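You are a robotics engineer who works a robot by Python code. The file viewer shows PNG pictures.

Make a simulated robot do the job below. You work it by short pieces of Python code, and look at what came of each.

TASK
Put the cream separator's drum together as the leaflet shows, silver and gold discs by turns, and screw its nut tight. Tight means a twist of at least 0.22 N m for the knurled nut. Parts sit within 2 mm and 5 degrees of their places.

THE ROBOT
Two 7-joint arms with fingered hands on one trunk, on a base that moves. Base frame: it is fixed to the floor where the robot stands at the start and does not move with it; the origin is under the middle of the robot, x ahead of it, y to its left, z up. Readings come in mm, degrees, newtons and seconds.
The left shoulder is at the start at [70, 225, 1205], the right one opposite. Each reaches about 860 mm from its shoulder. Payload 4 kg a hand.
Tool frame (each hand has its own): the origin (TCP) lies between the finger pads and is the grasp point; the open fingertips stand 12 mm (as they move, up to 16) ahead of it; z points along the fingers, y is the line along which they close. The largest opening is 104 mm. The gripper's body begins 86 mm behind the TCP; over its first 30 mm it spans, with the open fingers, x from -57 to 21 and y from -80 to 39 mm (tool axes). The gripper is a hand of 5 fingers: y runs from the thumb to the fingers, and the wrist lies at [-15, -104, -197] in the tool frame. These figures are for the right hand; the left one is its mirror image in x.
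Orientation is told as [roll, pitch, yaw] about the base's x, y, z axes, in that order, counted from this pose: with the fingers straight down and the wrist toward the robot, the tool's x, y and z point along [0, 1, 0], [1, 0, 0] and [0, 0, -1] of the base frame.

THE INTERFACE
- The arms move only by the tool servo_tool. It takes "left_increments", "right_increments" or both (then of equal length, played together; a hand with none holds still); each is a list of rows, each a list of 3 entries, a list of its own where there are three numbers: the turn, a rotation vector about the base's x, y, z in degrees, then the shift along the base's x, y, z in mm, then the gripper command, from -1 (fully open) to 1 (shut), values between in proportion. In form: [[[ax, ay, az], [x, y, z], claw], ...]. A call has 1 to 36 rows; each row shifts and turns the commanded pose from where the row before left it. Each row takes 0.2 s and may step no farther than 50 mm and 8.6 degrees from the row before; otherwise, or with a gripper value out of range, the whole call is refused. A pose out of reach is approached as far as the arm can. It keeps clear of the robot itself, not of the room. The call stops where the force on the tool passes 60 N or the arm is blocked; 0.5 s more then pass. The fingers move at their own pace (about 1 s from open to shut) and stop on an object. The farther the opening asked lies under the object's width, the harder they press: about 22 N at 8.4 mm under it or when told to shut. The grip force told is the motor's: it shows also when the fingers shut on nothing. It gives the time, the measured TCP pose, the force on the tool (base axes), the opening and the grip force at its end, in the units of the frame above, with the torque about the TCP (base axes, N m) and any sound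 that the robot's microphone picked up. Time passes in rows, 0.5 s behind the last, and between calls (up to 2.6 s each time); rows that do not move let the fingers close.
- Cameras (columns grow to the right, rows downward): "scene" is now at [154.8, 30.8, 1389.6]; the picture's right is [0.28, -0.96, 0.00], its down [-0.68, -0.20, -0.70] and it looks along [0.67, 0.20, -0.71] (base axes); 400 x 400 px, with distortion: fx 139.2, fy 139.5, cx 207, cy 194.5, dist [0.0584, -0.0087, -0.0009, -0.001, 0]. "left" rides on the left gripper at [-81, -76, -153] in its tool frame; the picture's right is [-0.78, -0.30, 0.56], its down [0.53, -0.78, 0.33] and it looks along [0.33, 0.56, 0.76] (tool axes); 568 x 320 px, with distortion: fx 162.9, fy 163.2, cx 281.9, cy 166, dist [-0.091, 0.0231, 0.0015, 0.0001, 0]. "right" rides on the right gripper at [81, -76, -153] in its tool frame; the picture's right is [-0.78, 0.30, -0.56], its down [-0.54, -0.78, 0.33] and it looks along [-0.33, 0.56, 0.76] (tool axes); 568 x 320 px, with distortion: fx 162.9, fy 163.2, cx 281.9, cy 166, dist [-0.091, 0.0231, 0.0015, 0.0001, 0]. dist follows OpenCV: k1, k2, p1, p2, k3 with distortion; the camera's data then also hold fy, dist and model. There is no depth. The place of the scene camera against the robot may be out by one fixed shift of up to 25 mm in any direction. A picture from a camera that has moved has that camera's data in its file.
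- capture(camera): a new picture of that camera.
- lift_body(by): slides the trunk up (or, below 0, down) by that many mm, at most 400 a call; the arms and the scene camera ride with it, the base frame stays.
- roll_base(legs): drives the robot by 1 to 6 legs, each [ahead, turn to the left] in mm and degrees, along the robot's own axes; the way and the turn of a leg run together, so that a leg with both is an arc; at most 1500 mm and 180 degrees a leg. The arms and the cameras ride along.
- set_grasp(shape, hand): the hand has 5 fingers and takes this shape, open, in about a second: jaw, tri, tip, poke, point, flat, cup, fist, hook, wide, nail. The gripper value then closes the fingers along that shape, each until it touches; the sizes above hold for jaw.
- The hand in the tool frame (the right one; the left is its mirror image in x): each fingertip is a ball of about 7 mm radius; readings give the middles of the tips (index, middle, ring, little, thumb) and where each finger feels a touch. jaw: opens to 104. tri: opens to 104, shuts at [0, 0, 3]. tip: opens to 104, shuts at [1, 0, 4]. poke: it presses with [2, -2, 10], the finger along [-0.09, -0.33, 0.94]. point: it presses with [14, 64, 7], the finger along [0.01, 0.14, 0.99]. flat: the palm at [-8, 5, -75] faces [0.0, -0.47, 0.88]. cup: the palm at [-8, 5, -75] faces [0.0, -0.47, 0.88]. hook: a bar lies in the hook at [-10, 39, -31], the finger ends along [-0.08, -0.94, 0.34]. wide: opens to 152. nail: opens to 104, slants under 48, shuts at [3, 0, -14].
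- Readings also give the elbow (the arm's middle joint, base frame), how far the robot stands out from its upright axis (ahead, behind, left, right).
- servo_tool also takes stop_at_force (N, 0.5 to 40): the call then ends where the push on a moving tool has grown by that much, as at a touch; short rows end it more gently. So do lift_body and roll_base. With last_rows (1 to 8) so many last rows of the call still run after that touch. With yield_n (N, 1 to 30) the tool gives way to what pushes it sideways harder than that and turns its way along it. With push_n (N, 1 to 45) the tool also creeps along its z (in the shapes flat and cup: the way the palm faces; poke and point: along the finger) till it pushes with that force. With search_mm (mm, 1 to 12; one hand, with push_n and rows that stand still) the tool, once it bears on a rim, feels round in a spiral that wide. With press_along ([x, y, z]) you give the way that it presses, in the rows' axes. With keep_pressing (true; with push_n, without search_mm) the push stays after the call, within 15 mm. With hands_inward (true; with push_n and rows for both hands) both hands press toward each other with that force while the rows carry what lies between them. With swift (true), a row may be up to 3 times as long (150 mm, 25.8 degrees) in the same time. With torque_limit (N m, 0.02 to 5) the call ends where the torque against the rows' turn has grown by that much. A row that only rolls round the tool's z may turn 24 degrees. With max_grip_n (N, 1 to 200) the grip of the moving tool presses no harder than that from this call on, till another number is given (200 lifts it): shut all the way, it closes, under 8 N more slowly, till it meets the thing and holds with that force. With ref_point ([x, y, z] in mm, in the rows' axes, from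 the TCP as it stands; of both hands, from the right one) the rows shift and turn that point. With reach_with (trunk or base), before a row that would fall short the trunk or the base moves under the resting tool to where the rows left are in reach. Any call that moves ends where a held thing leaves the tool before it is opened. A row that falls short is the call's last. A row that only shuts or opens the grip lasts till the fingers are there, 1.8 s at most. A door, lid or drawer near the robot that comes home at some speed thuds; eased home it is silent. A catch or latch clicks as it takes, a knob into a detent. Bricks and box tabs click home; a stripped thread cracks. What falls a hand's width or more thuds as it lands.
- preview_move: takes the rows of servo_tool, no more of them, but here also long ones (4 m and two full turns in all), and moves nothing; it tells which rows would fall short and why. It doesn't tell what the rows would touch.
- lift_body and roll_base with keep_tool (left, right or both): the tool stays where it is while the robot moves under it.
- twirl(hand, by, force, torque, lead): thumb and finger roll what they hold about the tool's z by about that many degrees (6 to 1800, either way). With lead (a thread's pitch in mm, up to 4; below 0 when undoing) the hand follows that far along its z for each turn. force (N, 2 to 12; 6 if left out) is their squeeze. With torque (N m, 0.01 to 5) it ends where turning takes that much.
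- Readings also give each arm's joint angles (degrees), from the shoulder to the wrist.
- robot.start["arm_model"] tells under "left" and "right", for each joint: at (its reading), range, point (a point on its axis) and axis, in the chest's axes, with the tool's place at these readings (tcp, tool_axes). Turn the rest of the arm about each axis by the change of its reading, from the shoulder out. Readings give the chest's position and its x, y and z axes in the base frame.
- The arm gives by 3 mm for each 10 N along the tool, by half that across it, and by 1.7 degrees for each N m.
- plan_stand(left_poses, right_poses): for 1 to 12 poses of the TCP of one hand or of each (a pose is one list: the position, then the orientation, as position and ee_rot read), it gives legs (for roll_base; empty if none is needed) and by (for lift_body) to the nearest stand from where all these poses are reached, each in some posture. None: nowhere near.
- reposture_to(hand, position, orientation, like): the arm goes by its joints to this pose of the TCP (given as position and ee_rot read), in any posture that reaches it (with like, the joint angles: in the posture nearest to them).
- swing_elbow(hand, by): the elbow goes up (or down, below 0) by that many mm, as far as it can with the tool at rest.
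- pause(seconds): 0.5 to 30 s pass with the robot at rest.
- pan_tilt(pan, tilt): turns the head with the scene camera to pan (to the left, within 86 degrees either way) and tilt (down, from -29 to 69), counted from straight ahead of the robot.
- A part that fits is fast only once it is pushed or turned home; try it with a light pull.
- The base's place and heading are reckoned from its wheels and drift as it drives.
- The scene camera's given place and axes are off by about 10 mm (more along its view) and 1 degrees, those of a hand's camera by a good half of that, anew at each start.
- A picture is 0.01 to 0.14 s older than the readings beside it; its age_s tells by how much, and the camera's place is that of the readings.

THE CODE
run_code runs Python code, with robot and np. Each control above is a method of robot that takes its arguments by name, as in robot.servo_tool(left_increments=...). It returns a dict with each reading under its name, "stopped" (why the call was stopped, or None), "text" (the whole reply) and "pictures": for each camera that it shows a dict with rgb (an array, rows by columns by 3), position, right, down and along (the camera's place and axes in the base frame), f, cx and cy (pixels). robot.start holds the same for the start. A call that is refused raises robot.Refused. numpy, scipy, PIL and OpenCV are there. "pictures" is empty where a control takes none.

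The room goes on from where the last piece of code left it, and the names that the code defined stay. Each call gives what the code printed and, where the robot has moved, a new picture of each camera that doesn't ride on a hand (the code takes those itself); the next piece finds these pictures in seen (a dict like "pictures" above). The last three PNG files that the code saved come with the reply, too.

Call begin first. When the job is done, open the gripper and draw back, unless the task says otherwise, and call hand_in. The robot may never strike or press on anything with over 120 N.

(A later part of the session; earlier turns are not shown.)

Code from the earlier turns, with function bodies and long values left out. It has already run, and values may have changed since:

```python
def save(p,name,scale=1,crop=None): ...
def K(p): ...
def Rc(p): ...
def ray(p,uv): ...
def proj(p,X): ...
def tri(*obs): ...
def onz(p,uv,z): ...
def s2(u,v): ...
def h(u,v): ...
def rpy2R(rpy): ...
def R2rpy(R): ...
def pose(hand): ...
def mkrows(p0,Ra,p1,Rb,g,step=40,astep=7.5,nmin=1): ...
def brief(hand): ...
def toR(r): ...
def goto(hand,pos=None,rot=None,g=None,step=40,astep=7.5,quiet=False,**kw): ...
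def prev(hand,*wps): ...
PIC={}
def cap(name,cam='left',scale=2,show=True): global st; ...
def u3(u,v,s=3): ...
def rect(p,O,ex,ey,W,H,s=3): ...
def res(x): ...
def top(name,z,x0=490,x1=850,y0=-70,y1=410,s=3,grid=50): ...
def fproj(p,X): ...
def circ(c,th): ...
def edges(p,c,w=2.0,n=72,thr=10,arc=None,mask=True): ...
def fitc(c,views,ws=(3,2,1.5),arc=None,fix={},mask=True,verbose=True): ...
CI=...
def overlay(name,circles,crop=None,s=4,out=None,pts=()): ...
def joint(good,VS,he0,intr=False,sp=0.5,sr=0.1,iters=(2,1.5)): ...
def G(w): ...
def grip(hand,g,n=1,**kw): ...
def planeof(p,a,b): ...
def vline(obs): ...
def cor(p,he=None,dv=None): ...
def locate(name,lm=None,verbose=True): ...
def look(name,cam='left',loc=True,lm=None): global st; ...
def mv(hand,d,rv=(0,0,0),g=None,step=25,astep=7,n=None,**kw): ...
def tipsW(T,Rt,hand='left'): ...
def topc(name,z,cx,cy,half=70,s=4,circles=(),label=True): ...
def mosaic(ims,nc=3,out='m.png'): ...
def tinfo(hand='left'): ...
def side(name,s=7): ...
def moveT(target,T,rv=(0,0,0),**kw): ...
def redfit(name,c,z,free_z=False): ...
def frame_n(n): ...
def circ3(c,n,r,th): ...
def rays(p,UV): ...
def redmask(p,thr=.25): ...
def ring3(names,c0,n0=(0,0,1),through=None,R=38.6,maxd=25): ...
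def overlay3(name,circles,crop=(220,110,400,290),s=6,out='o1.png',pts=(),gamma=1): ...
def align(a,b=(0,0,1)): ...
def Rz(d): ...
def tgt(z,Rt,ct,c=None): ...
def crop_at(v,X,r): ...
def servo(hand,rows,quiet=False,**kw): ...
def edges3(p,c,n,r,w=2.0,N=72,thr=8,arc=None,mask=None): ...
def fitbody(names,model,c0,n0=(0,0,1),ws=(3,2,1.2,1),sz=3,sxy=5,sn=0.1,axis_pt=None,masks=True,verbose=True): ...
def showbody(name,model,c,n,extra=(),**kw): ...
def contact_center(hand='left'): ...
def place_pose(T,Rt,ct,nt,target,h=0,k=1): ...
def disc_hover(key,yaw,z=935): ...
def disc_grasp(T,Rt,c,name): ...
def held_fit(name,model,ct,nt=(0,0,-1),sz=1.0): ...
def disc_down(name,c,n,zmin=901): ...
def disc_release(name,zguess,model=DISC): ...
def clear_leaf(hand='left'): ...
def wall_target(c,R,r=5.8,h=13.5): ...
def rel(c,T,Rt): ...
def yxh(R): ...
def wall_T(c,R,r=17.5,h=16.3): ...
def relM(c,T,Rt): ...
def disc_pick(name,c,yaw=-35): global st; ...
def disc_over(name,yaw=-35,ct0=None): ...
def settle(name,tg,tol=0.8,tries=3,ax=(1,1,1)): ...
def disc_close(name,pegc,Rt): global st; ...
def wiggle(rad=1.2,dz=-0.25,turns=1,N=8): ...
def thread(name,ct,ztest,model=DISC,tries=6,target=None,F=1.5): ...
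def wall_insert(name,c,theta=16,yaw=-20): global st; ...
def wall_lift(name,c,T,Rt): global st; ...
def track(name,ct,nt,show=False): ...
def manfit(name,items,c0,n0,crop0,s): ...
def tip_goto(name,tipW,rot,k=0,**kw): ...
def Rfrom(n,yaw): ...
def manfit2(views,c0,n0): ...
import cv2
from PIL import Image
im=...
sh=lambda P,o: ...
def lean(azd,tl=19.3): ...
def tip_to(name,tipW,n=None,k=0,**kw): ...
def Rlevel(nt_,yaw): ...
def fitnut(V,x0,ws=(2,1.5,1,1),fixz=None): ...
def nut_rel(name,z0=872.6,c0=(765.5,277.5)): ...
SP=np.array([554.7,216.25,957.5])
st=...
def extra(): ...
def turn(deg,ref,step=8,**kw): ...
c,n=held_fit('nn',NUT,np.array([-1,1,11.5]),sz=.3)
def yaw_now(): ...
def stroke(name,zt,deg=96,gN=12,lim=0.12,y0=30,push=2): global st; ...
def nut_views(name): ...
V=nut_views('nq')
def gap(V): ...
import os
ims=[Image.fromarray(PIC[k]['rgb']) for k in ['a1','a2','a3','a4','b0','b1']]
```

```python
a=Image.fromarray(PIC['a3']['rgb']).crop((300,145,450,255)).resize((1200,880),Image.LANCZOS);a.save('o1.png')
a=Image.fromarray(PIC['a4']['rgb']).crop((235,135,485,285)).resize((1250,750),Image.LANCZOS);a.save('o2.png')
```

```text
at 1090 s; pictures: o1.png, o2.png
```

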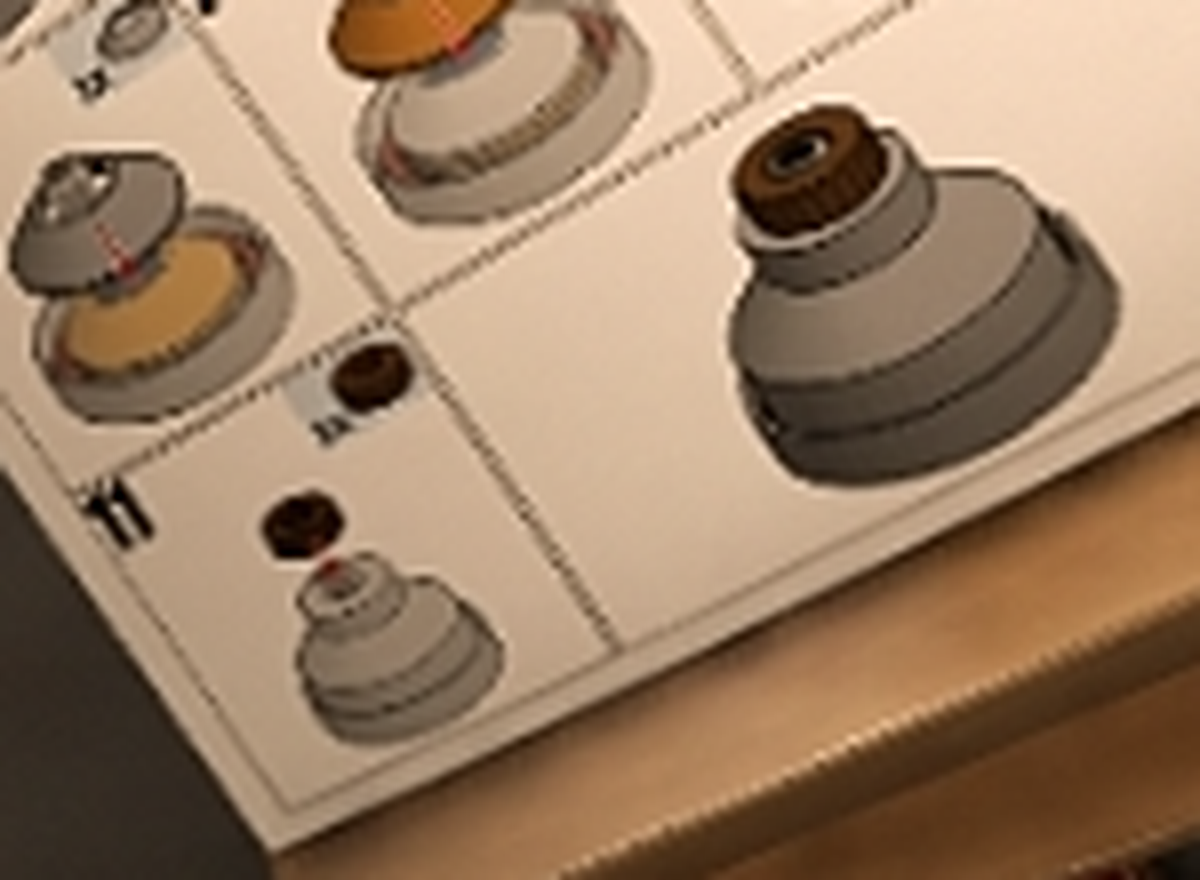

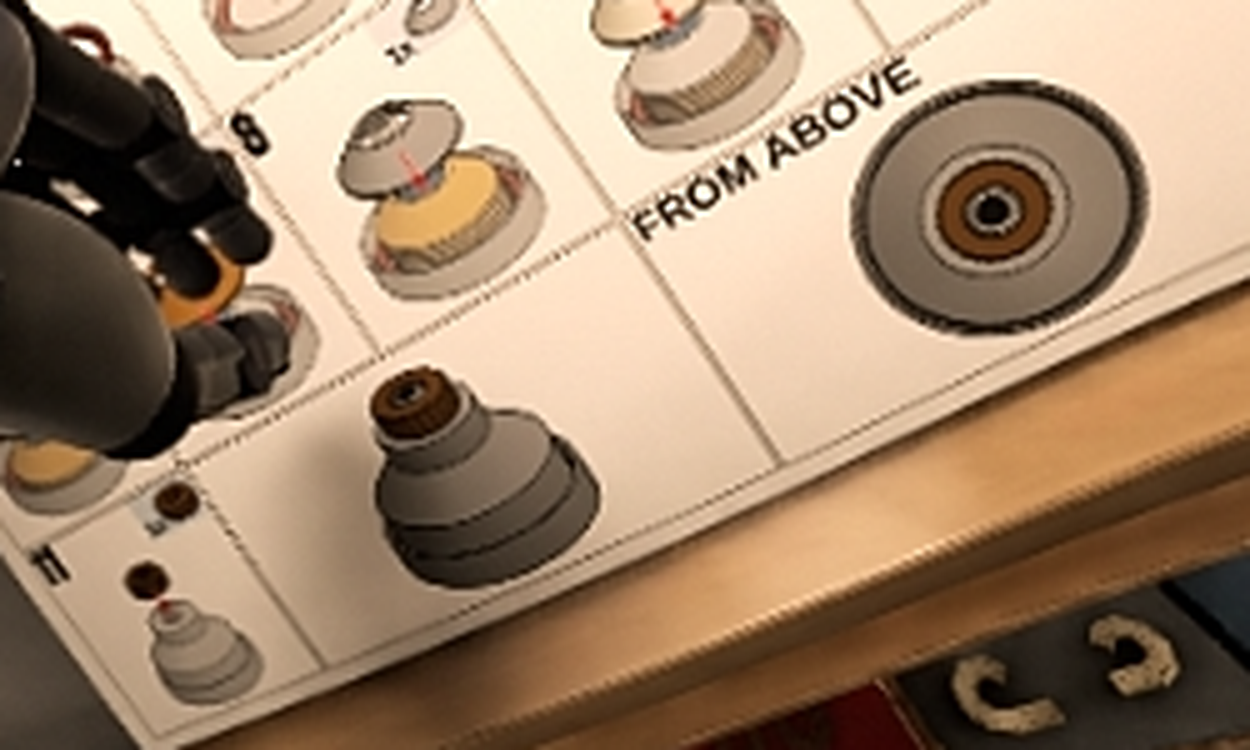

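```python
def topview(v,z,R_=58,s=6,gamma=.6):
    p=cor(PIC[v]);xs=np.arange(-R_,R_,1/s);X,Y=np.meshgrid(xs,xs)
    r=np.hypot(X,Y);Z=np.where(r<23.6,943.2,np.where(r<40.6,np.maximum(927.5-(r-23.6),910.5),np.where(r<46.3,893.1,880)))
    P=np.stack([SP[0]-Y,SP[1]-X,Z],-1).reshape(-1,3);U=fproj(p,P).reshape(*X.shape,2).astype(np.float32)
    im=cv2.remap(p['rgb'],U[...,0],U[...,1],cv2.INTER_CUBIC);return Image.fromarray((255*(im/255)**gamma).astype(np.uint8))
ims=[overlay3(v,[],crop=(255,150,365,250),s=6,out=None,gamma=.6) for v in ['nl','np0p','np1p','np2p']]
mosaic(ims,2)
```

```text
at 1090 s; pictures: m.png
```

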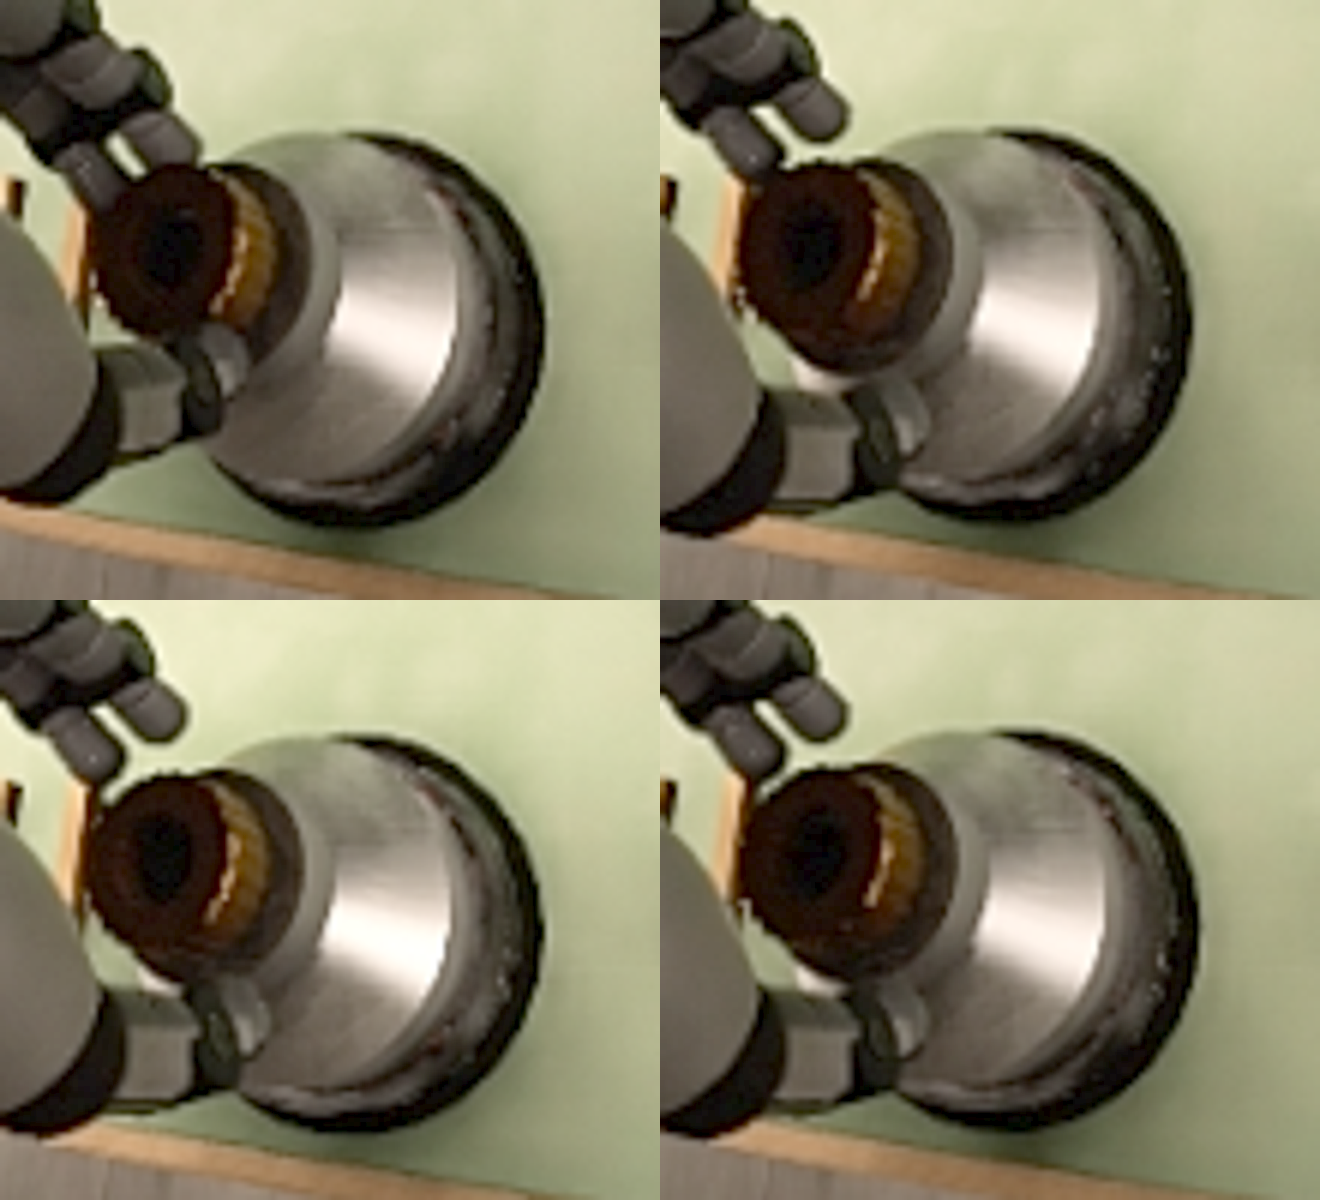

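```python
def back_to_nut(y0=30):
    goto('left',[580,230,1005],[0,-0.2,y0],quiet=True,step=15,astep=7)
    goto('left',[SP[0]-1,SP[1],975],[0,-0.2,y0],quiet=True,step=8,stop_at_force=3)
import io,contextlib
def quiet(f,*a,**k):
    b=io.StringIO()
    with contextlib.redirect_stdout(b): r=f(*a,**k)
    print('\n'.join(l[:230] for l in b.getvalue().split('\n') if l and not l.startswith('locate')));return r
back_to_nut()
for k in range(4):
    stp,T=quiet(stroke,'nr%d'%k,958,push=5)
    if stp: break
V=quiet(nut_views,'ns');gap(V)
```

```text
t1100 left pos [554.7, 218.3, 957.9] rot [-0.1, -0.5, 29.7] F [0.14, -0.26, 0.16] T [0.02, 0.02, -0.01] w 27.8 g 12.0 stop None {'left_touch': [[-7.2, 17.6, 3.6], [6.3, 15.7, 4.1], None, None, [0.0, -17.3, 3.6]]}
t1104 left pos [554.5, 218.3, 955.7] rot [-0.2, -0.3, -66.0] F [-0.6, -0.8, 4.5] T [-0.05, 0.01, 0.05] w 27.8 g 12.3 stop None {'left_touch': [[-5.6, 16.7, 3.4], [6.1, 15.6, 4.0], None, None, [-0.6, -17.1, 2.8]]}
   []
   T [553.97 218.73 955.95] torque [-0.01, -0.01, 0.01] F [-1.3, -0.92, 4.54]
t1117 left pos [555.5, 217.9, 955.8] rot [0.0, -0.1, 29.9] F [-0.1, -0.21, 0.02] T [0.0, -0.01, -0.02] w 28.0 g 12.1 stop None {'left_touch': [[-6.5, 16.4, 3.5], [6.4, 16.9, 4.4], None, None, [0.0, -17.9, 2.6]]}
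t1120 left pos [556.1, 216.2, 955.4] rot [0.0, 0.0, -66.2] F [-2.7, -0.1, 6.2] T [0.04, 0.0, 0.02] w 25.5 g 12.0 stop None {'left_touch': [[-5.9, 14.9, 4.0], [6.7, 14.7, 4.5], None, None, [-1.2, -18.4, 2.5]]}
   []
   T [555.5  216.02 955.32] torque [0.06, 0.02, 0.03] F [-3.32, 0.62, 6.03]
t1132 left pos [554.0, 217.7, 958.4] rot [0.0, -0.3, 30.2] F [0.45, 0.42, 0.37] T [-0.03, 0.02, 0.01] w 27.3 g 11.8 stop None {'left_touch': [[-8.5, 15.6, 4.1], [7.0, 16.1, 3.6], None, None, [-1.0, -17.7, 3.1]]}
t1136 left pos [555.7, 217.3, 955.8] rot [0.1, -0.3, -65.6] F [0.0, 1.4, 4.3] T [0.05, -0.01, 0.07] w 28.2 g 12.3 stop None {'left_touch': [[-6.9, 15.4, 3.8], [6.9, 15.0, 4.3], None, None, [-0.6, -19.5, 3.3]]}
   []
   T [555.14 216.87 955.82] torque [0.02, 0.0, 0.06] F [-0.74, 1.16, 4.19]
t1148 left pos [554.5, 217.3, 958.0] rot [-0.1, -0.3, 29.8] F [0.47, 0.19, 0.02] T [-0.03, 0.01, 0.05] w 28.9 g 11.8 stop None {'left_touch': [[-7.2, 16.0, 3.6], [8.0, 16.5, 4.3], None, None, [1.1, -18.3, 2.5]]}
t1151 left pos [555.1, 216.5, 957.2] rot [0.0, -0.4, -66.1] F [-2.0, 1.7, 5.3] T [0.0, 0.03, 0.04] w 27.6 g 11.7 stop None {'left_touch': [[-6.3, 14.4, 3.9], [8.4, 15.2, 4.5], None, None, [0.2, -19.0, 3.4]]}
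   []
   T [554.03 215.28 957.73] torque [0.01, -0.02, 0.02] F [-1.74, 0.79, 5.36]
135 [6.9, 72.8, -56.3, 122.5, -61.0, -41.0, 113.2]
[555.02 216.92 943.42  23.6 ] n 142 med 0.16
[554.51 216.58 957.5    7.65] n 73 med 0.12
[554.57 216.65 959.08  17.92] n 128 med 0.22
[554.53 216.68 959.89   9.23] n 143 med 0.13
[554.57 216.65 946.57  17.7 ] n 49 med 0.15
nut top above hood 15.65898687306128 bottom 3.1499909058353524
at 1161 s; pictures: scene, m.png
```

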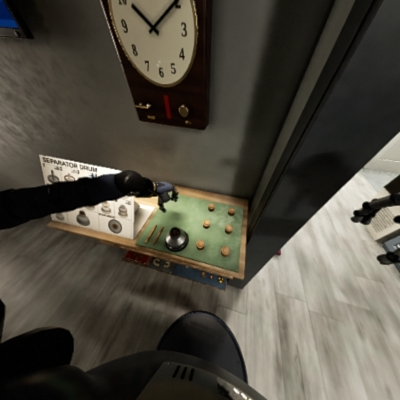

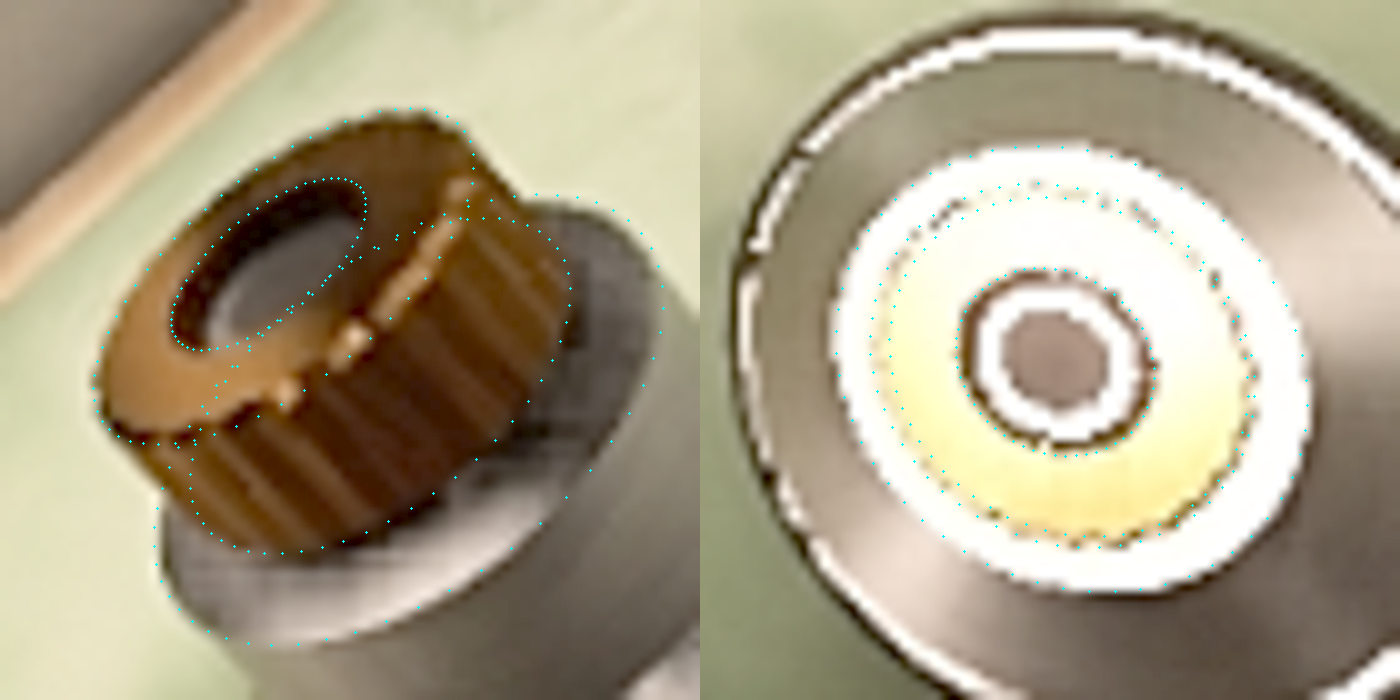

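```python
back_to_nut()
for k in range(7):
    stp,T=quiet(stroke,'nt%d'%k,957.3,push=3,lim=0.13)
    if stp: break
print(k,stp,st['left_ee_rot'])
overlay3('nt%dr'%k,[],s=8,crop=(235,140,335,250),gamma=.5)
```

```text
t1172 left pos [554.2, 217.9, 956.4] rot [0.0, 0.1, 30.1] F [0.86, 0.42, 0.2] T [-0.01, 0.0, 0.02] w 27.8 g 12.2 stop None {'left_touch': [[-7.1, 16.4, 4.3], [5.3, 16.6, 4.0], None, None, [0.7, -18.7, 3.4]]}
t1175 left pos [555.0, 217.7, 956.4] rot [0.3, -0.4, -66.1] F [0.2, -1.5, 2.2] T [0.01, 0.01, 0.06] w 26.9 g 11.8 stop None {'left_touch': [[-6.9, 16.5, 3.6], [6.2, 17.2, 3.8], None, None, [0.4, -17.3, 2.2]]}
   []
   T [554.71 216.45 956.58] torque [-0.01, -0.04, 0.02] F [1.03, -1.84, 2.53]
t1185 left pos [555.7, 217.7, 957.2] rot [0.0, -0.4, 30.0] F [0.07, 0.06, 0.13] T [0.04, 0.0, 0.0] w 26.9 g 11.3 stop None {'left_touch': [[-6.0, 16.0, 3.2], [6.6, 16.6, 3.9], None, None, [0.0, -18.5, 3.0]]}
t1188 left pos [555.2, 217.0, 956.2] rot [0.4, -0.6, -65.9] F [-1.5, 3.0, 3.2] T [0.05, 0.03, 0.03] w 27.8 g 11.9 stop None {'left_touch': [[-7.1, 13.9, 4.2], [6.4, 15.3, 3.1], None, None, [-0.7, -19.4, 2.5]]}
   []
   T [554.66 216.06 956.15] torque [0.01, 0.01, 0.01] F [-1.79, 2.21, 2.62]
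t1196 left pos [554.5, 217.5, 955.7] rot [0.1, 0.0, 30.1] F [0.74, 0.55, 0.23] T [0.0, -0.01, 0.0] w 28.5 g 12.3 stop None {'left_touch': [[-7.1, 17.3, 3.9], [7.4, 17.0, 3.9], None, None, [-1.4, -16.9, 2.8]]}
t1200 left pos [554.0, 217.3, 955.2] rot [-0.2, -0.3, -66.0] F [0.4, -0.2, 2.5] T [0.02, -0.03, 0.03] w 28.3 g 11.7 stop None {'left_touch': [[-7.0, 15.4, 4.5], [6.4, 16.0, 2.6], None, None, [-2.1, -16.7, 2.8]]}
   []
   T [553.53 217.49 955.22] torque [0.01, 0.0, 0.01] F [0.01, 0.43, 2.6]
t1210 left pos [554.3, 217.2, 958.3] rot [0.1, 0.0, 30.0] F [-0.17, -0.08, 0.32] T [-0.01, -0.03, 0.02] w 27.3 g 12.2 stop None {'left_touch': [[-8.6, 16.3, 4.7], [7.0, 15.8, 2.5], None, None, [-1.4, -18.1, 2.9]]}
t1214 left pos [556.2, 217.2, 958.1] rot [0.2, -0.5, -65.9] F [1.5, -1.7, 2.1] T [0.0, -0.01, 0.05] w 27.5 g 12.5 stop None {'left_touch': [[-7.0, 16.9, 3.6], [6.9, 14.6, 3.9], None, None, [-0.6, -17.9, 2.4]]}
   []
   T [555.5  216.11 957.21] torque [-0.05, 0.0, 0.01] F [1.45, -1.89, 2.97]
t1222 left pos [554.0, 218.5, 956.1] rot [0.0, -0.3, 29.9] F [1.15, 0.81, 0.03] T [-0.01, -0.02, 0.02] w 29.6 g 9.7 stop None {'left_touch': [[-8.2, 17.3, 4.7], [7.4, 16.4, 3.9], None, None, [-1.1, -16.9, 2.7]]}
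t1225 left pos [554.5, 215.8, 953.9] rot [0.3, -0.3, -66.3] F [-0.8, 1.9, 3.3] T [0.08, 0.02, 0.04] w 28.7 g 11.9 stop None {'left_touch': [[-7.6, 16.2, 4.2], [7.4, 14.6, 2.9], None, None, [-1.2, -17.8, 2.5]]}
   []
   T [553.53 216.15 955.91] torque [0.04, 0.0, 0.04] F [-0.12, 1.28, 3.19]
t1235 left pos [553.5, 218.1, 957.0] rot [-0.1, -0.3, 30.0] F [-0.2, -0.05, 0.37] T [0.03, 0.02, 0.01] w 28.1 g 10.5 stop None {'left_touch': [[-7.7, 16.0, 4.5], [6.9, 14.6, 3.0], None, None, [-0.7, -18.2, 3.0]]}
t1239 left pos [556.5, 217.0, 955.8] rot [0.1, -0.4, -65.9] F [-0.4, -1.2, 2.3] T [-0.02, 0.0, 0.01] w 26.9 g 12.0 stop None {'left_touch': [[-8.0, 16.1, 3.2], [8.0, 14.0, 3.7], None, None, [-0.9, -18.0, 3.0]]}
   []
   T [555.54 218.53 956.88] torque [-0.01, 0.0, 0.08] F [-1.02, -2.28, 2.36]
t1249 left pos [554.2, 217.3, 957.0] rot [0.5, -0.3, 29.8] F [-0.13, 0.13, -0.15] T [0.03, 0.0, 0.04] w 31.6 g 8.4 stop None {'left_touch': [[-7.3, 17.3, 4.4], [6.2, 16.3, 2.7], None, None, [-0.7, -17.2, 1.9]]}
t1252 left pos [555.9, 217.2, 954.8] rot [0.3, -0.5, -65.8] F [0.5, 0.6, 2.9] T [-0.03, 0.02, 0.04] w 31.4 g 12.2 stop None {'left_touch': [[-7.9, 17.4, 2.1], [8.3, 15.3, 2.7], None, None, [-0.9, -16.6, 1.6]]}
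   []
   T [555.76 218.36 956.84] torque [0.0, 0.01, 0.04] F [2.35, 0.24, 2.48]
6 None [0.3, -0.5, -65.8]
at 1252 s; pictures: scene, o1.png
```

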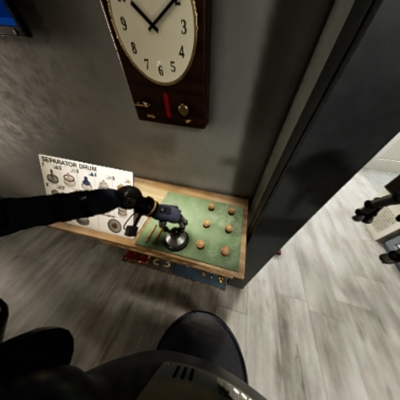

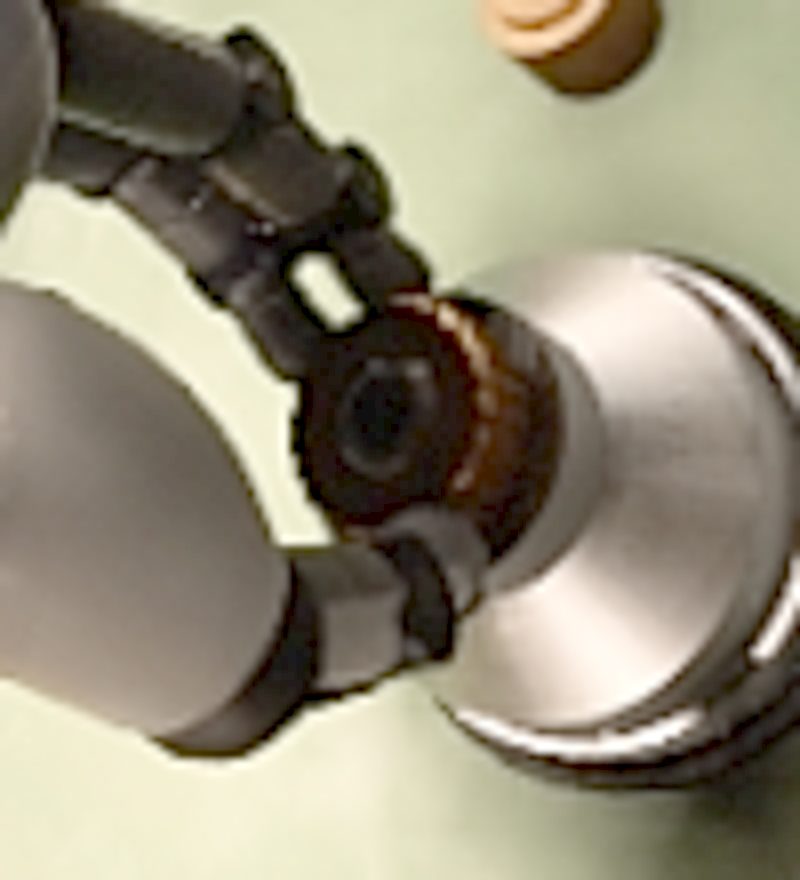

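```python
V=quiet(nut_views,'nu');gap(V)
```

```text
135 [-6.1, 69.2, -39.7, 123.3, -58.4, -35.6, 106.5]
[555.23 216.43 943.6   23.6 ] n 145 med 0.13
[554.82 215.97 957.5    7.71] n 71 med 0.07
[554.98 216.01 956.65  18.08] n 134 med 0.14
[555.68 215.58 956.48   8.46] n 120 med 0.2
[554.98 216.01 943.98  17.7 ] n 66 med 0.13
nut top above hood 13.056103378247258 bottom 0.3858958851377565
at 1261 s; pictures: scene, m.png
```

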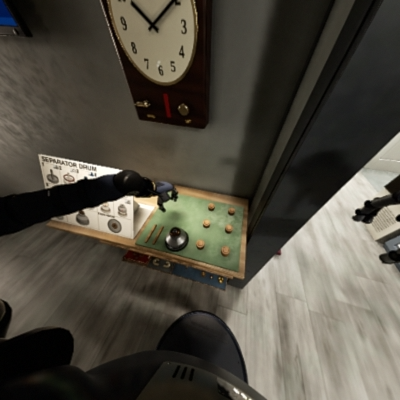

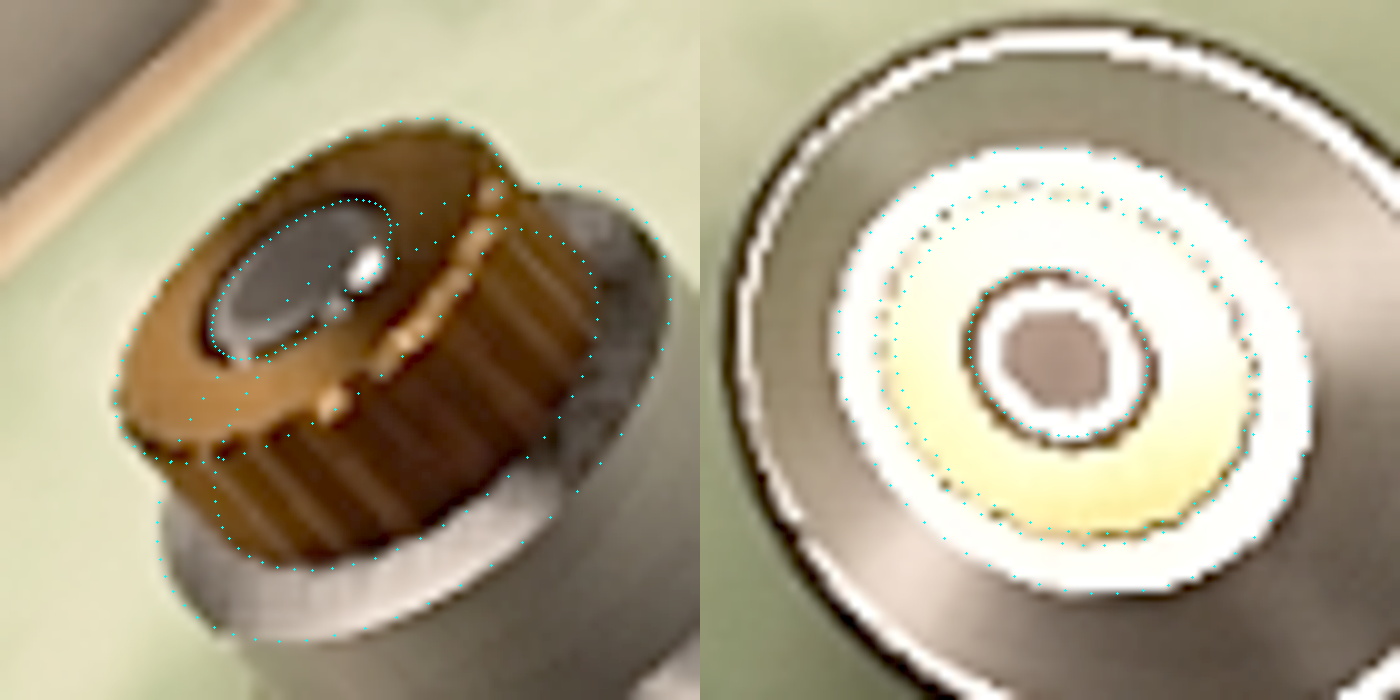

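```python
def turn(deg,ref,step=4,**kw):
    n=int(np.ceil(abs(deg)/step));return mv('left',[0,0,0],[0,0,deg],n=n,ref_point=[float(ref[0]),float(ref[1]),0.],**kw)
back_to_nut();print(st['left_elbow'],st['left_joint angles'])
for k in range(4):
    stp,T=quiet(stroke,'nv%d'%k,956.3,push=3,lim=0.13,gN=18)
    if stp: break
print(k,stp,st['left_ee_rot']);tinfo()
overlay3('nv%dr'%k,[],s=6,crop=(235,140,365,260),gamma=.5)
```

```text
[356.0, 467.2, 1119.5] [34.3, 49.8, -59.8, 137.1, 17.7, -108.1, 93.8]
t1273 left pos [553.8, 217.3, 956.0] rot [0.3, -0.4, 30.0] F [-0.2, -0.16, 0.3] T [-0.02, -0.02, -0.01] w 30.5 g 16.5 stop None {'left_touch': [[-8.1, 15.3, 3.8], [7.0, 15.3, 3.0], None, None, [-0.1, -18.4, 2.8]]}
t1278 left pos [554.0, 218.1, 956.2] rot [0.4, -0.6, -24.0] F [0.8, 0.3, 0.3] T [-0.01, -0.08, 0.13] w 27.2 g 17.9 stop stopped in row 15 (left hand): the torque grew by the amount asked; the commanded pose is now the measured one
   ['stopped in row 15 (left hand): the torque grew by the amount asked; the commanded pose is now the measured one']
   T [552.86 218.17 958.84] torque [-0.05, -0.05, 0.09] F [0.49, -0.07, 1.46]
0 stopped in row 15 (left hand): the torque grew by the amount asked; the commanded pose is now the measured one [0.4, -0.5, -24.2]
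  tips [[-8.3, 20.5, 4.5], [8.8, 19.9, 2.5], [25.4, -3.8, -65.9], [36.8, -5.2, -70.0], [-0.9, -22.3, 1.9]] 
  touch [[-8.0, 17.2, 3.7], [7.4, 15.1, 3.2], None, None, [-1.3, -16.9, 2.0]]
at 1279 s; pictures: scene, o1.png
```

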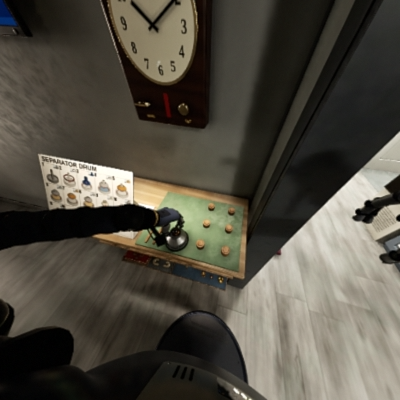

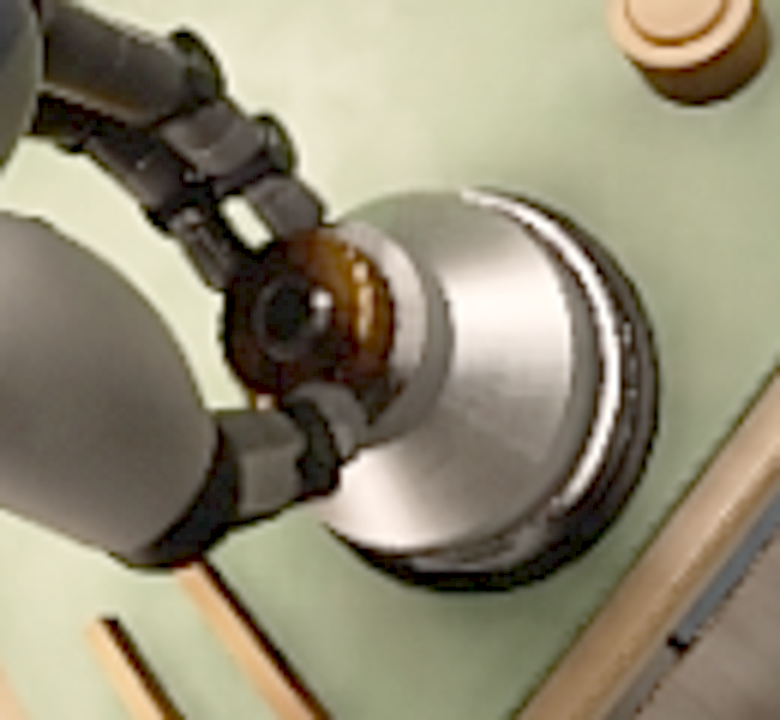

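```python
grip('left',G(12),max_grip_n=25);brief('left')
def tq(n=3):
    global st
    v=[]
    for i in range(n):
        st=robot.pause(seconds=.5);v.append(st['left_torque'][2])
    return np.mean(v)
T,Rt=look('nw');ref=np.array([1.3,-0.8,0])
LOG=[]
for k in range(10):
    mv('left',[0,0,0],[0,0,-3],n=2,ref_point=[float(ref[0]),float(ref[1]),0.],quiet=True,torque_limit=0.2);t1=st['left_torque'][2];ex=extra()[1:]
    t=tq(2);LOG.append((st['left_ee_rot'][2],t1,t));print(k,st['left_ee_rot'][2],t1,round(t,3),st['left_mean force'],st['left_gripper_force'],st['left_gripper_width'],ex,st.get('left_touch'))
    if (t1+2*t)/3>0.31: break
look('nx');mosaic([overlay3(v,[],s=5,crop=(235,140,365,260),gamma=.5,out=None) for v in ('nw','nx')],2)
```

```text
t1279 left pos [554.4, 218.1, 956.1] rot [0.2, -0.6, -24.0] F [0.72, -0.44, 0.56] T [0.0, -0.02, 0.07] w 27.8 g 21.9 stop None {'left_touch': [[-7.2, 16.2, 4.8], [7.5, 15.0, 2.9], None, None, [0.1, -18.2, 3.1]]}
locate nw dv [-1.17 -0.06  2.53 -0.06 -0.01 -0.1 ] n 279 med 0.39 tcp [553.13 217.84 958.63] [  0.15  -0.53 -24.1 ]
0 -26.9 0.17 0.175 [2.46, 0.25, 0.18] 21.8 27.0 [] [[-6.8, 18.1, 4.6], [6.7, 15.0, 3.0], None, None, [0.1, -16.8, 3.4]]
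1 -29.9 0.21 0.165 [2.34, 0.52, 0.77] 21.9 26.7 [] [[-6.6, 16.6, 3.8], [7.0, 14.8, 3.2], None, None, [0.0, -16.6, 2.9]]
2 -33.1 0.2 0.185 [0.58, -0.07, 0.49] 21.9 26.7 [] [[-6.7, 17.1, 5.0], [7.2, 15.1, 2.4], None, None, [0.3, -16.8, 3.3]]
3 -35.9 0.17 0.22 [2.29, 0.44, 0.51] 21.8 26.0 [] [[-9.4, 16.5, 3.9], [6.6, 15.3, 3.5], None, None, [0.5, -17.2, 3.0]]
4 -39.1 0.23 0.21 [2.51, 0.66, 0.48] 21.2 26.5 [] [[-9.1, 17.4, 3.6], [7.4, 14.9, 2.7], None, None, [-0.4, -16.9, 1.9]]
5 -41.7 0.2 0.19 [2.84, 0.16, -0.25] 22.0 27.0 [] [[-8.1, 17.0, 4.0], [6.8, 14.6, 3.1], None, None, [-1.1, -17.1, 3.0]]
6 -44.8 0.25 0.275 [4.12, 0.19, 0.41] 22.2 26.6 [] [[-8.1, 17.2, 4.0], [5.7, 14.7, 3.2], None, None, [-0.8, -17.1, 3.1]]
7 -47.9 0.27 0.245 [2.33, -0.9, -0.06] 21.8 26.6 [] [[-7.9, 17.1, 3.8], [7.2, 14.1, 2.9], None, None, [-1.1, -16.8, 3.3]]
8 -51.0 0.28 0.285 [3.5, -1.81, -0.06] 22.3 26.6 [] [[-8.1, 17.1, 4.1], [6.4, 15.2, 2.8], None, None, [0.7, -16.9, 3.2]]
9 -53.5 0.3 0.305 [3.61, -1.25, 0.09] 22.3 26.4 [] [[-7.8, 16.7, 3.8], [6.9, 15.3, 2.7], None, None, [0.8, -16.4, 3.4]]
locate nx dv [-0.32  1.7   1.33 -0.02  0.02 -0.15] n 201 med 0.39 tcp [555.48 219.7  956.03] [  0.07  -0.61 -53.65]
at 1297 s; pictures: scene, m.png
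```

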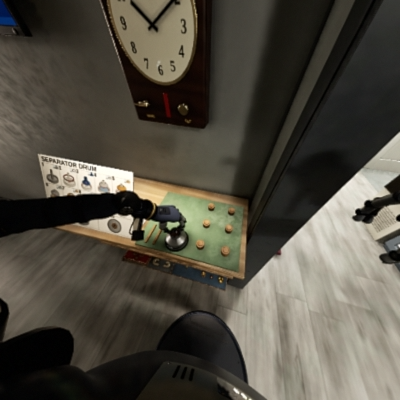

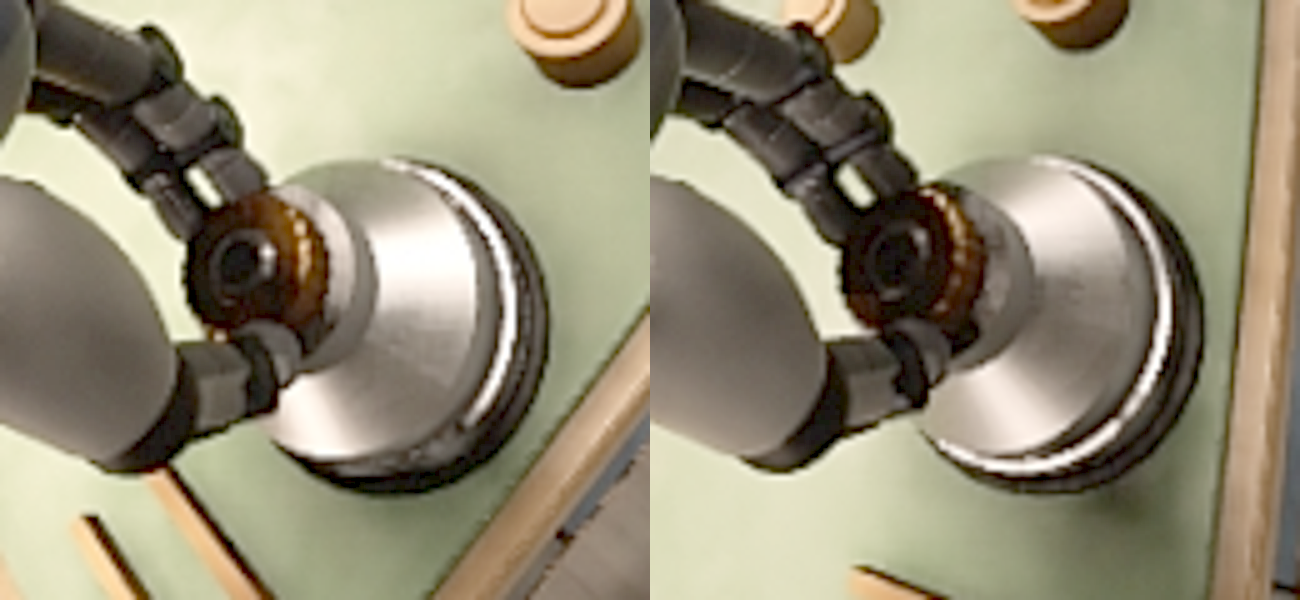

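```python
for k in range(3):
    mv('left',[0.5,-0.2,0],[0,0,-2.7],n=2,ref_point=[float(ref[0]),float(ref[1]),0.],quiet=True,torque_limit=0.2);t1=st['left_torque'][2];ex=extra()[1:]
    t=tq(3);print(k,st['left_ee_rot'][2],t1,round(t,3),st['left_mean force'],st['left_gripper_force'],ex,st.get('left_touch'))
    if (t1+3*t)/4>0.335: break
tl=tq(6);print('loaded',tl,st['left_mean force'])
grip('left',G(52));print(extra()[1:]);t0=tq(6);print('idle',t0,'net',tl-t0)
```

```text
0 -56.5 0.3 0.31 [3.32, 0.25, 0.51] 22.2 [] [[-8.0, 17.1, 3.9], [6.3, 15.2, 3.3], None, None, [0.9, -17.3, 3.4]]
1 -59.2 0.32 0.337 [4.86, -1.61, 0.26] 22.1 [] [[-8.9, 16.6, 3.7], [5.9, 15.5, 3.8], None, None, [-0.5, -17.1, 3.0]]
2 -61.9 0.3 0.32 [2.95, -0.22, 0.19] 21.7 [] [[-7.5, 16.4, 3.6], [5.7, 13.6, 3.1], None, None, [-1.7, -17.0, 3.3]]
loaded 0.32833333333333337 [2.56, -0.2, -0.03]
[]
idle -0.0016666666666666663 net 0.33
at 1311 s; pictures: scene
```

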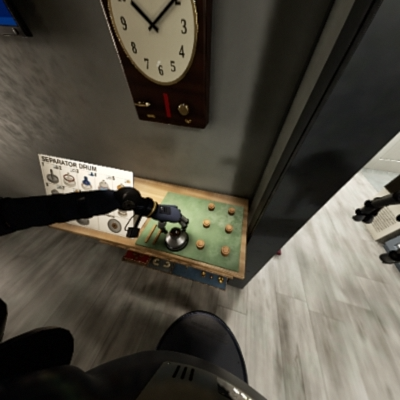

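```python
grip('left',G(60),max_grip_n=200)
V=quiet(nut_views,'nz');im=gap(V);im.save('o2.png')
goto('left',[680,200,1060],[0,-10,-20],quiet=True,step=20);look('fin')
c,n=fitbody(['nzb','nzc','fin'],[(58.2,23.55,110)],(*SP[:2],885.2),sz=3);print('hood top',c+58.2*n)
print('base rim',fitc(CI['rimo'],['nzc','fin'],ws=(2,1),fix={2:CI['rimo'][2]},verbose=False))
Image.fromarray(PIC['fin']['rgb']).crop((130,20,480,320)).resize((1050,900),Image.BICUBIC).save('o3.png')
```

```text
136 [-1.1, 71.9, -46.6, 123.8, -59.5, -38.8, 109.9]
[554.95 216.21 943.58  23.6 ] n 143 med 0.13
[554.62 216.   957.5    7.73] n 73 med 0.1
[554.73 216.02 956.55  18.06] n 125 med 0.17
[555.56 216.02 956.31   8.49] n 134 med 0.25
[554.73 216.02 943.97  17.7 ] n 66 med 0.19
nut top above hood 12.977610389716801 bottom 0.39343589363693354
Traceback (most recent call last):
  File "code193", line 2, in <module>
    V=quiet(nut_views,'nz');im=gap(V);im.save('o2.png')
                                      ^^^^^^^
AttributeError: 'NoneType' object has no attribute 'save'
at 1320 s; pictures: scene, m.png
```

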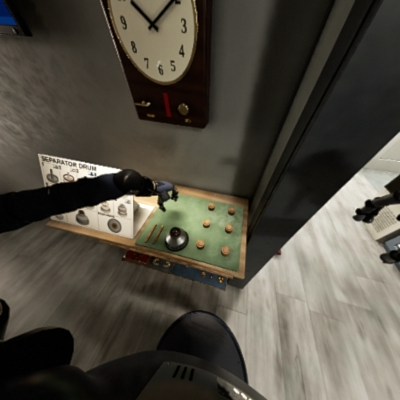

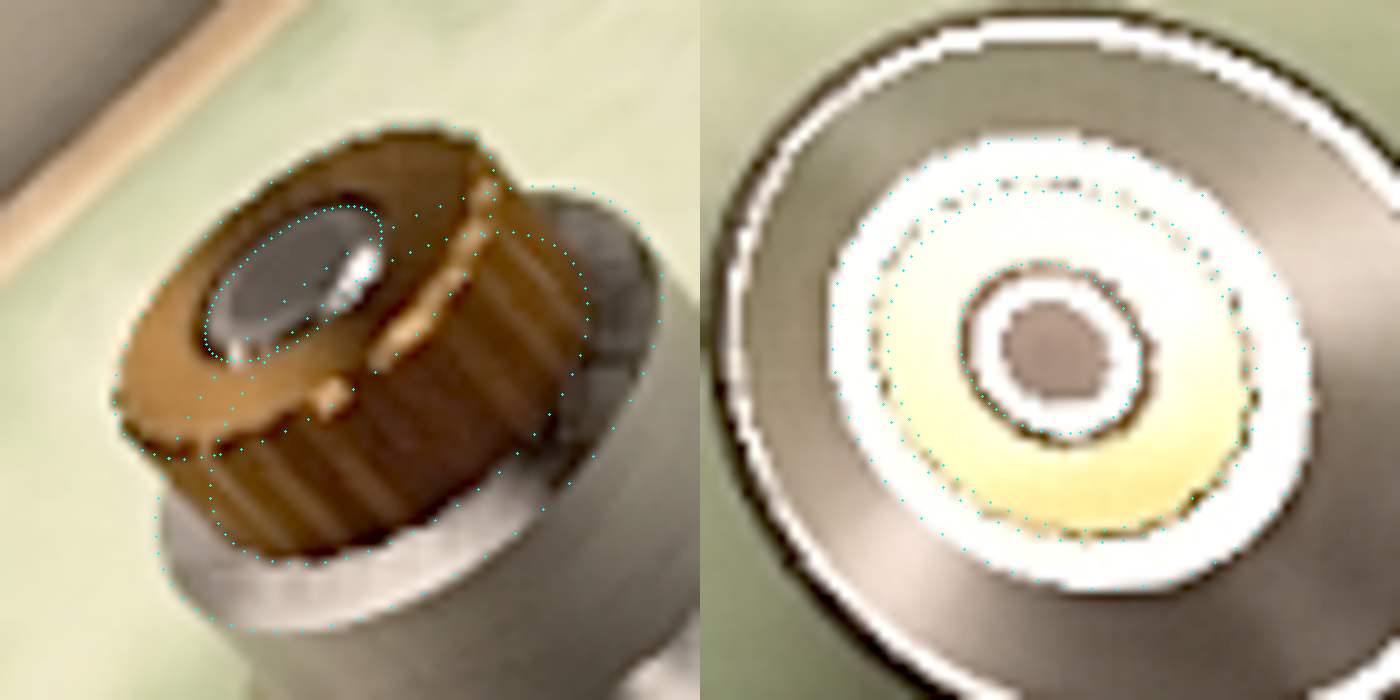

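```python
goto('left',[680,200,1060],[0,-10,-20],quiet=True,step=20);look('fin')
c,n=fitbody(['nzb','nzc','fin'],[(58.2,23.55,110)],(*SP[:2],885.2),sz=3);print('hood top',c+58.2*n)
print('base rim',fitc(CI['rimo'],['nzc','fin'],ws=(2,1),fix={2:CI['rimo'][2]},verbose=False))
Image.fromarray(PIC['fin']['rgb']).crop((130,20,480,320)).resize((1050,900),Image.BICUBIC).save('o3.png')
goto('left',[630,200,1150],[0,0,-10],g=-1,quiet=True,step=20);brief('left');print(clear_leaf(),st['left_elbow'],st['left_joint angles'])
```

```text
locate fin dv [ 0.29  0.55  1.17 -0.03  0.08 -0.03] n 285 med 0.39 tcp [ 679.09  200.65 1061.87] [ -0.25  -9.74 -19.82]
body [555.43 215.08 885.54] n [-0.008, 0.016, 1.0] tilt 1.0 pts 151 med 0.35
hood top [554.95 216.02 943.73]
base rim [554.63 215.72 893.05  46.44]
t1324 left pos [630.6, 200.3, 1151.1] rot [0.3, 0.0, -10.0] F [-0.8, -0.3, 0.7] T [0.0, -0.01, 0.0] w 96.5 g 0.0 stop None {}
243 [405.0, 485.2, 1222.5] [63.4, 55.1, -48.9, 128.4, 58.9, -91.8, 50.6]
at 1324 s; pictures: scene, o3.png
```

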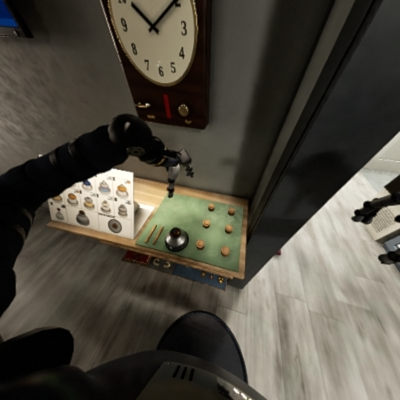

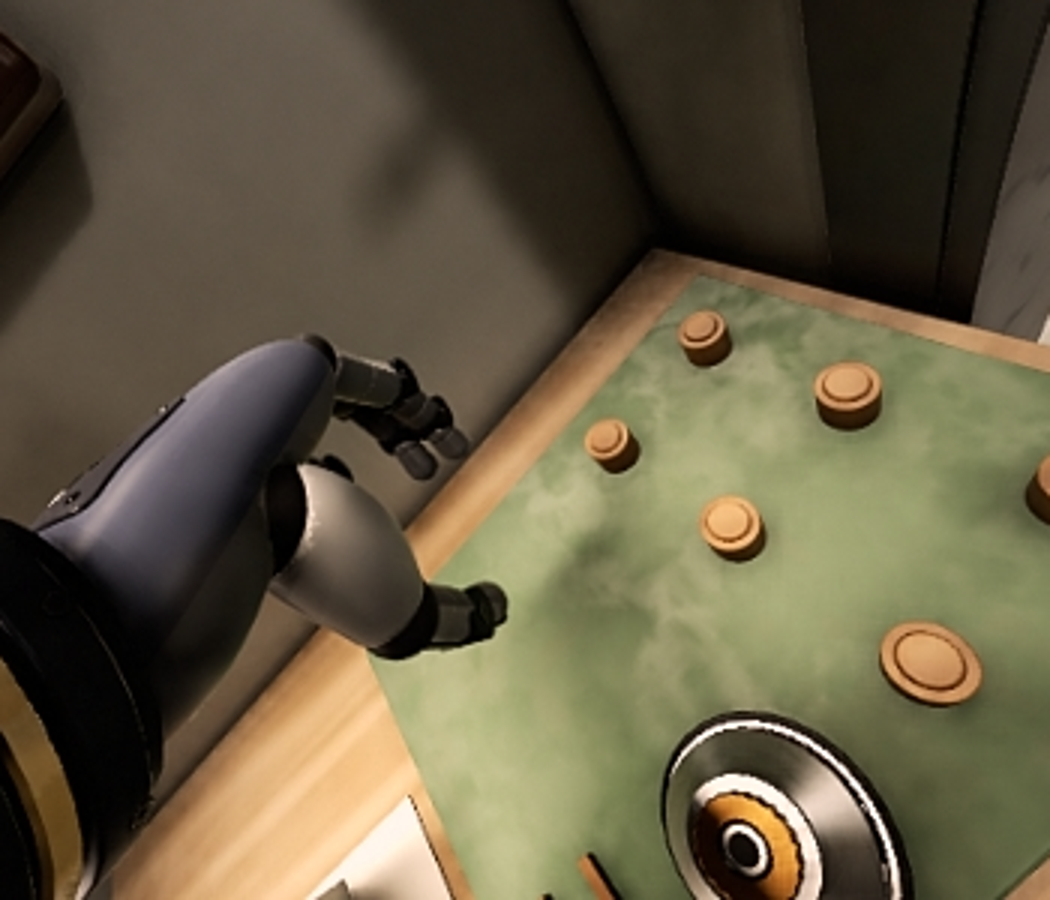

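```python
VV=[v for v in ['ha','hb','hc','s3i','s3j','s3o','s3r','s3q'] if v in PIC]
sh_=fitc([768.8,13.6,897.5,41.2],VV,ws=(2,1.2,1),arc=70,fix={0:768.8,1:13.6})
for z0 in (874,878,882):
    bt=fitc([768.8,13.6,z0,sh_[3]],VV,ws=(2,1.2,1),arc=55,fix={0:768.8,1:13.6,3:sh_[3]})
print('hood height',930.2-bt[2],'=> bottom now at',943.4-(930.2-bt[2]))
mosaic([overlay3(v,[(sh_[:3],(0,0,1),sh_[3]),(bt[:3],(0,0,1),bt[3])],crop=crop_at(v,(768.8,13.6,895),45),s=6,out=None,gamma=.8) for v in ['ha','s3i','s3o']],3)
overlay3('nzb',[],crop=crop_at('nzb',(*SP[:2],915),75),s=6,gamma=.8)
```

```text
[768.8   13.6  895.98  41.34] n 513 med 0.13
[768.8   13.6  874.12  41.34] n 579 med 0.12
[768.8   13.6  874.11  41.34] n 579 med 0.12
[768.8   13.6  874.12  41.34] n 579 med 0.12
hood height 56.08401960199899 => bottom now at 887.315980398001
at 1324 s; pictures: m.png, o1.png
```

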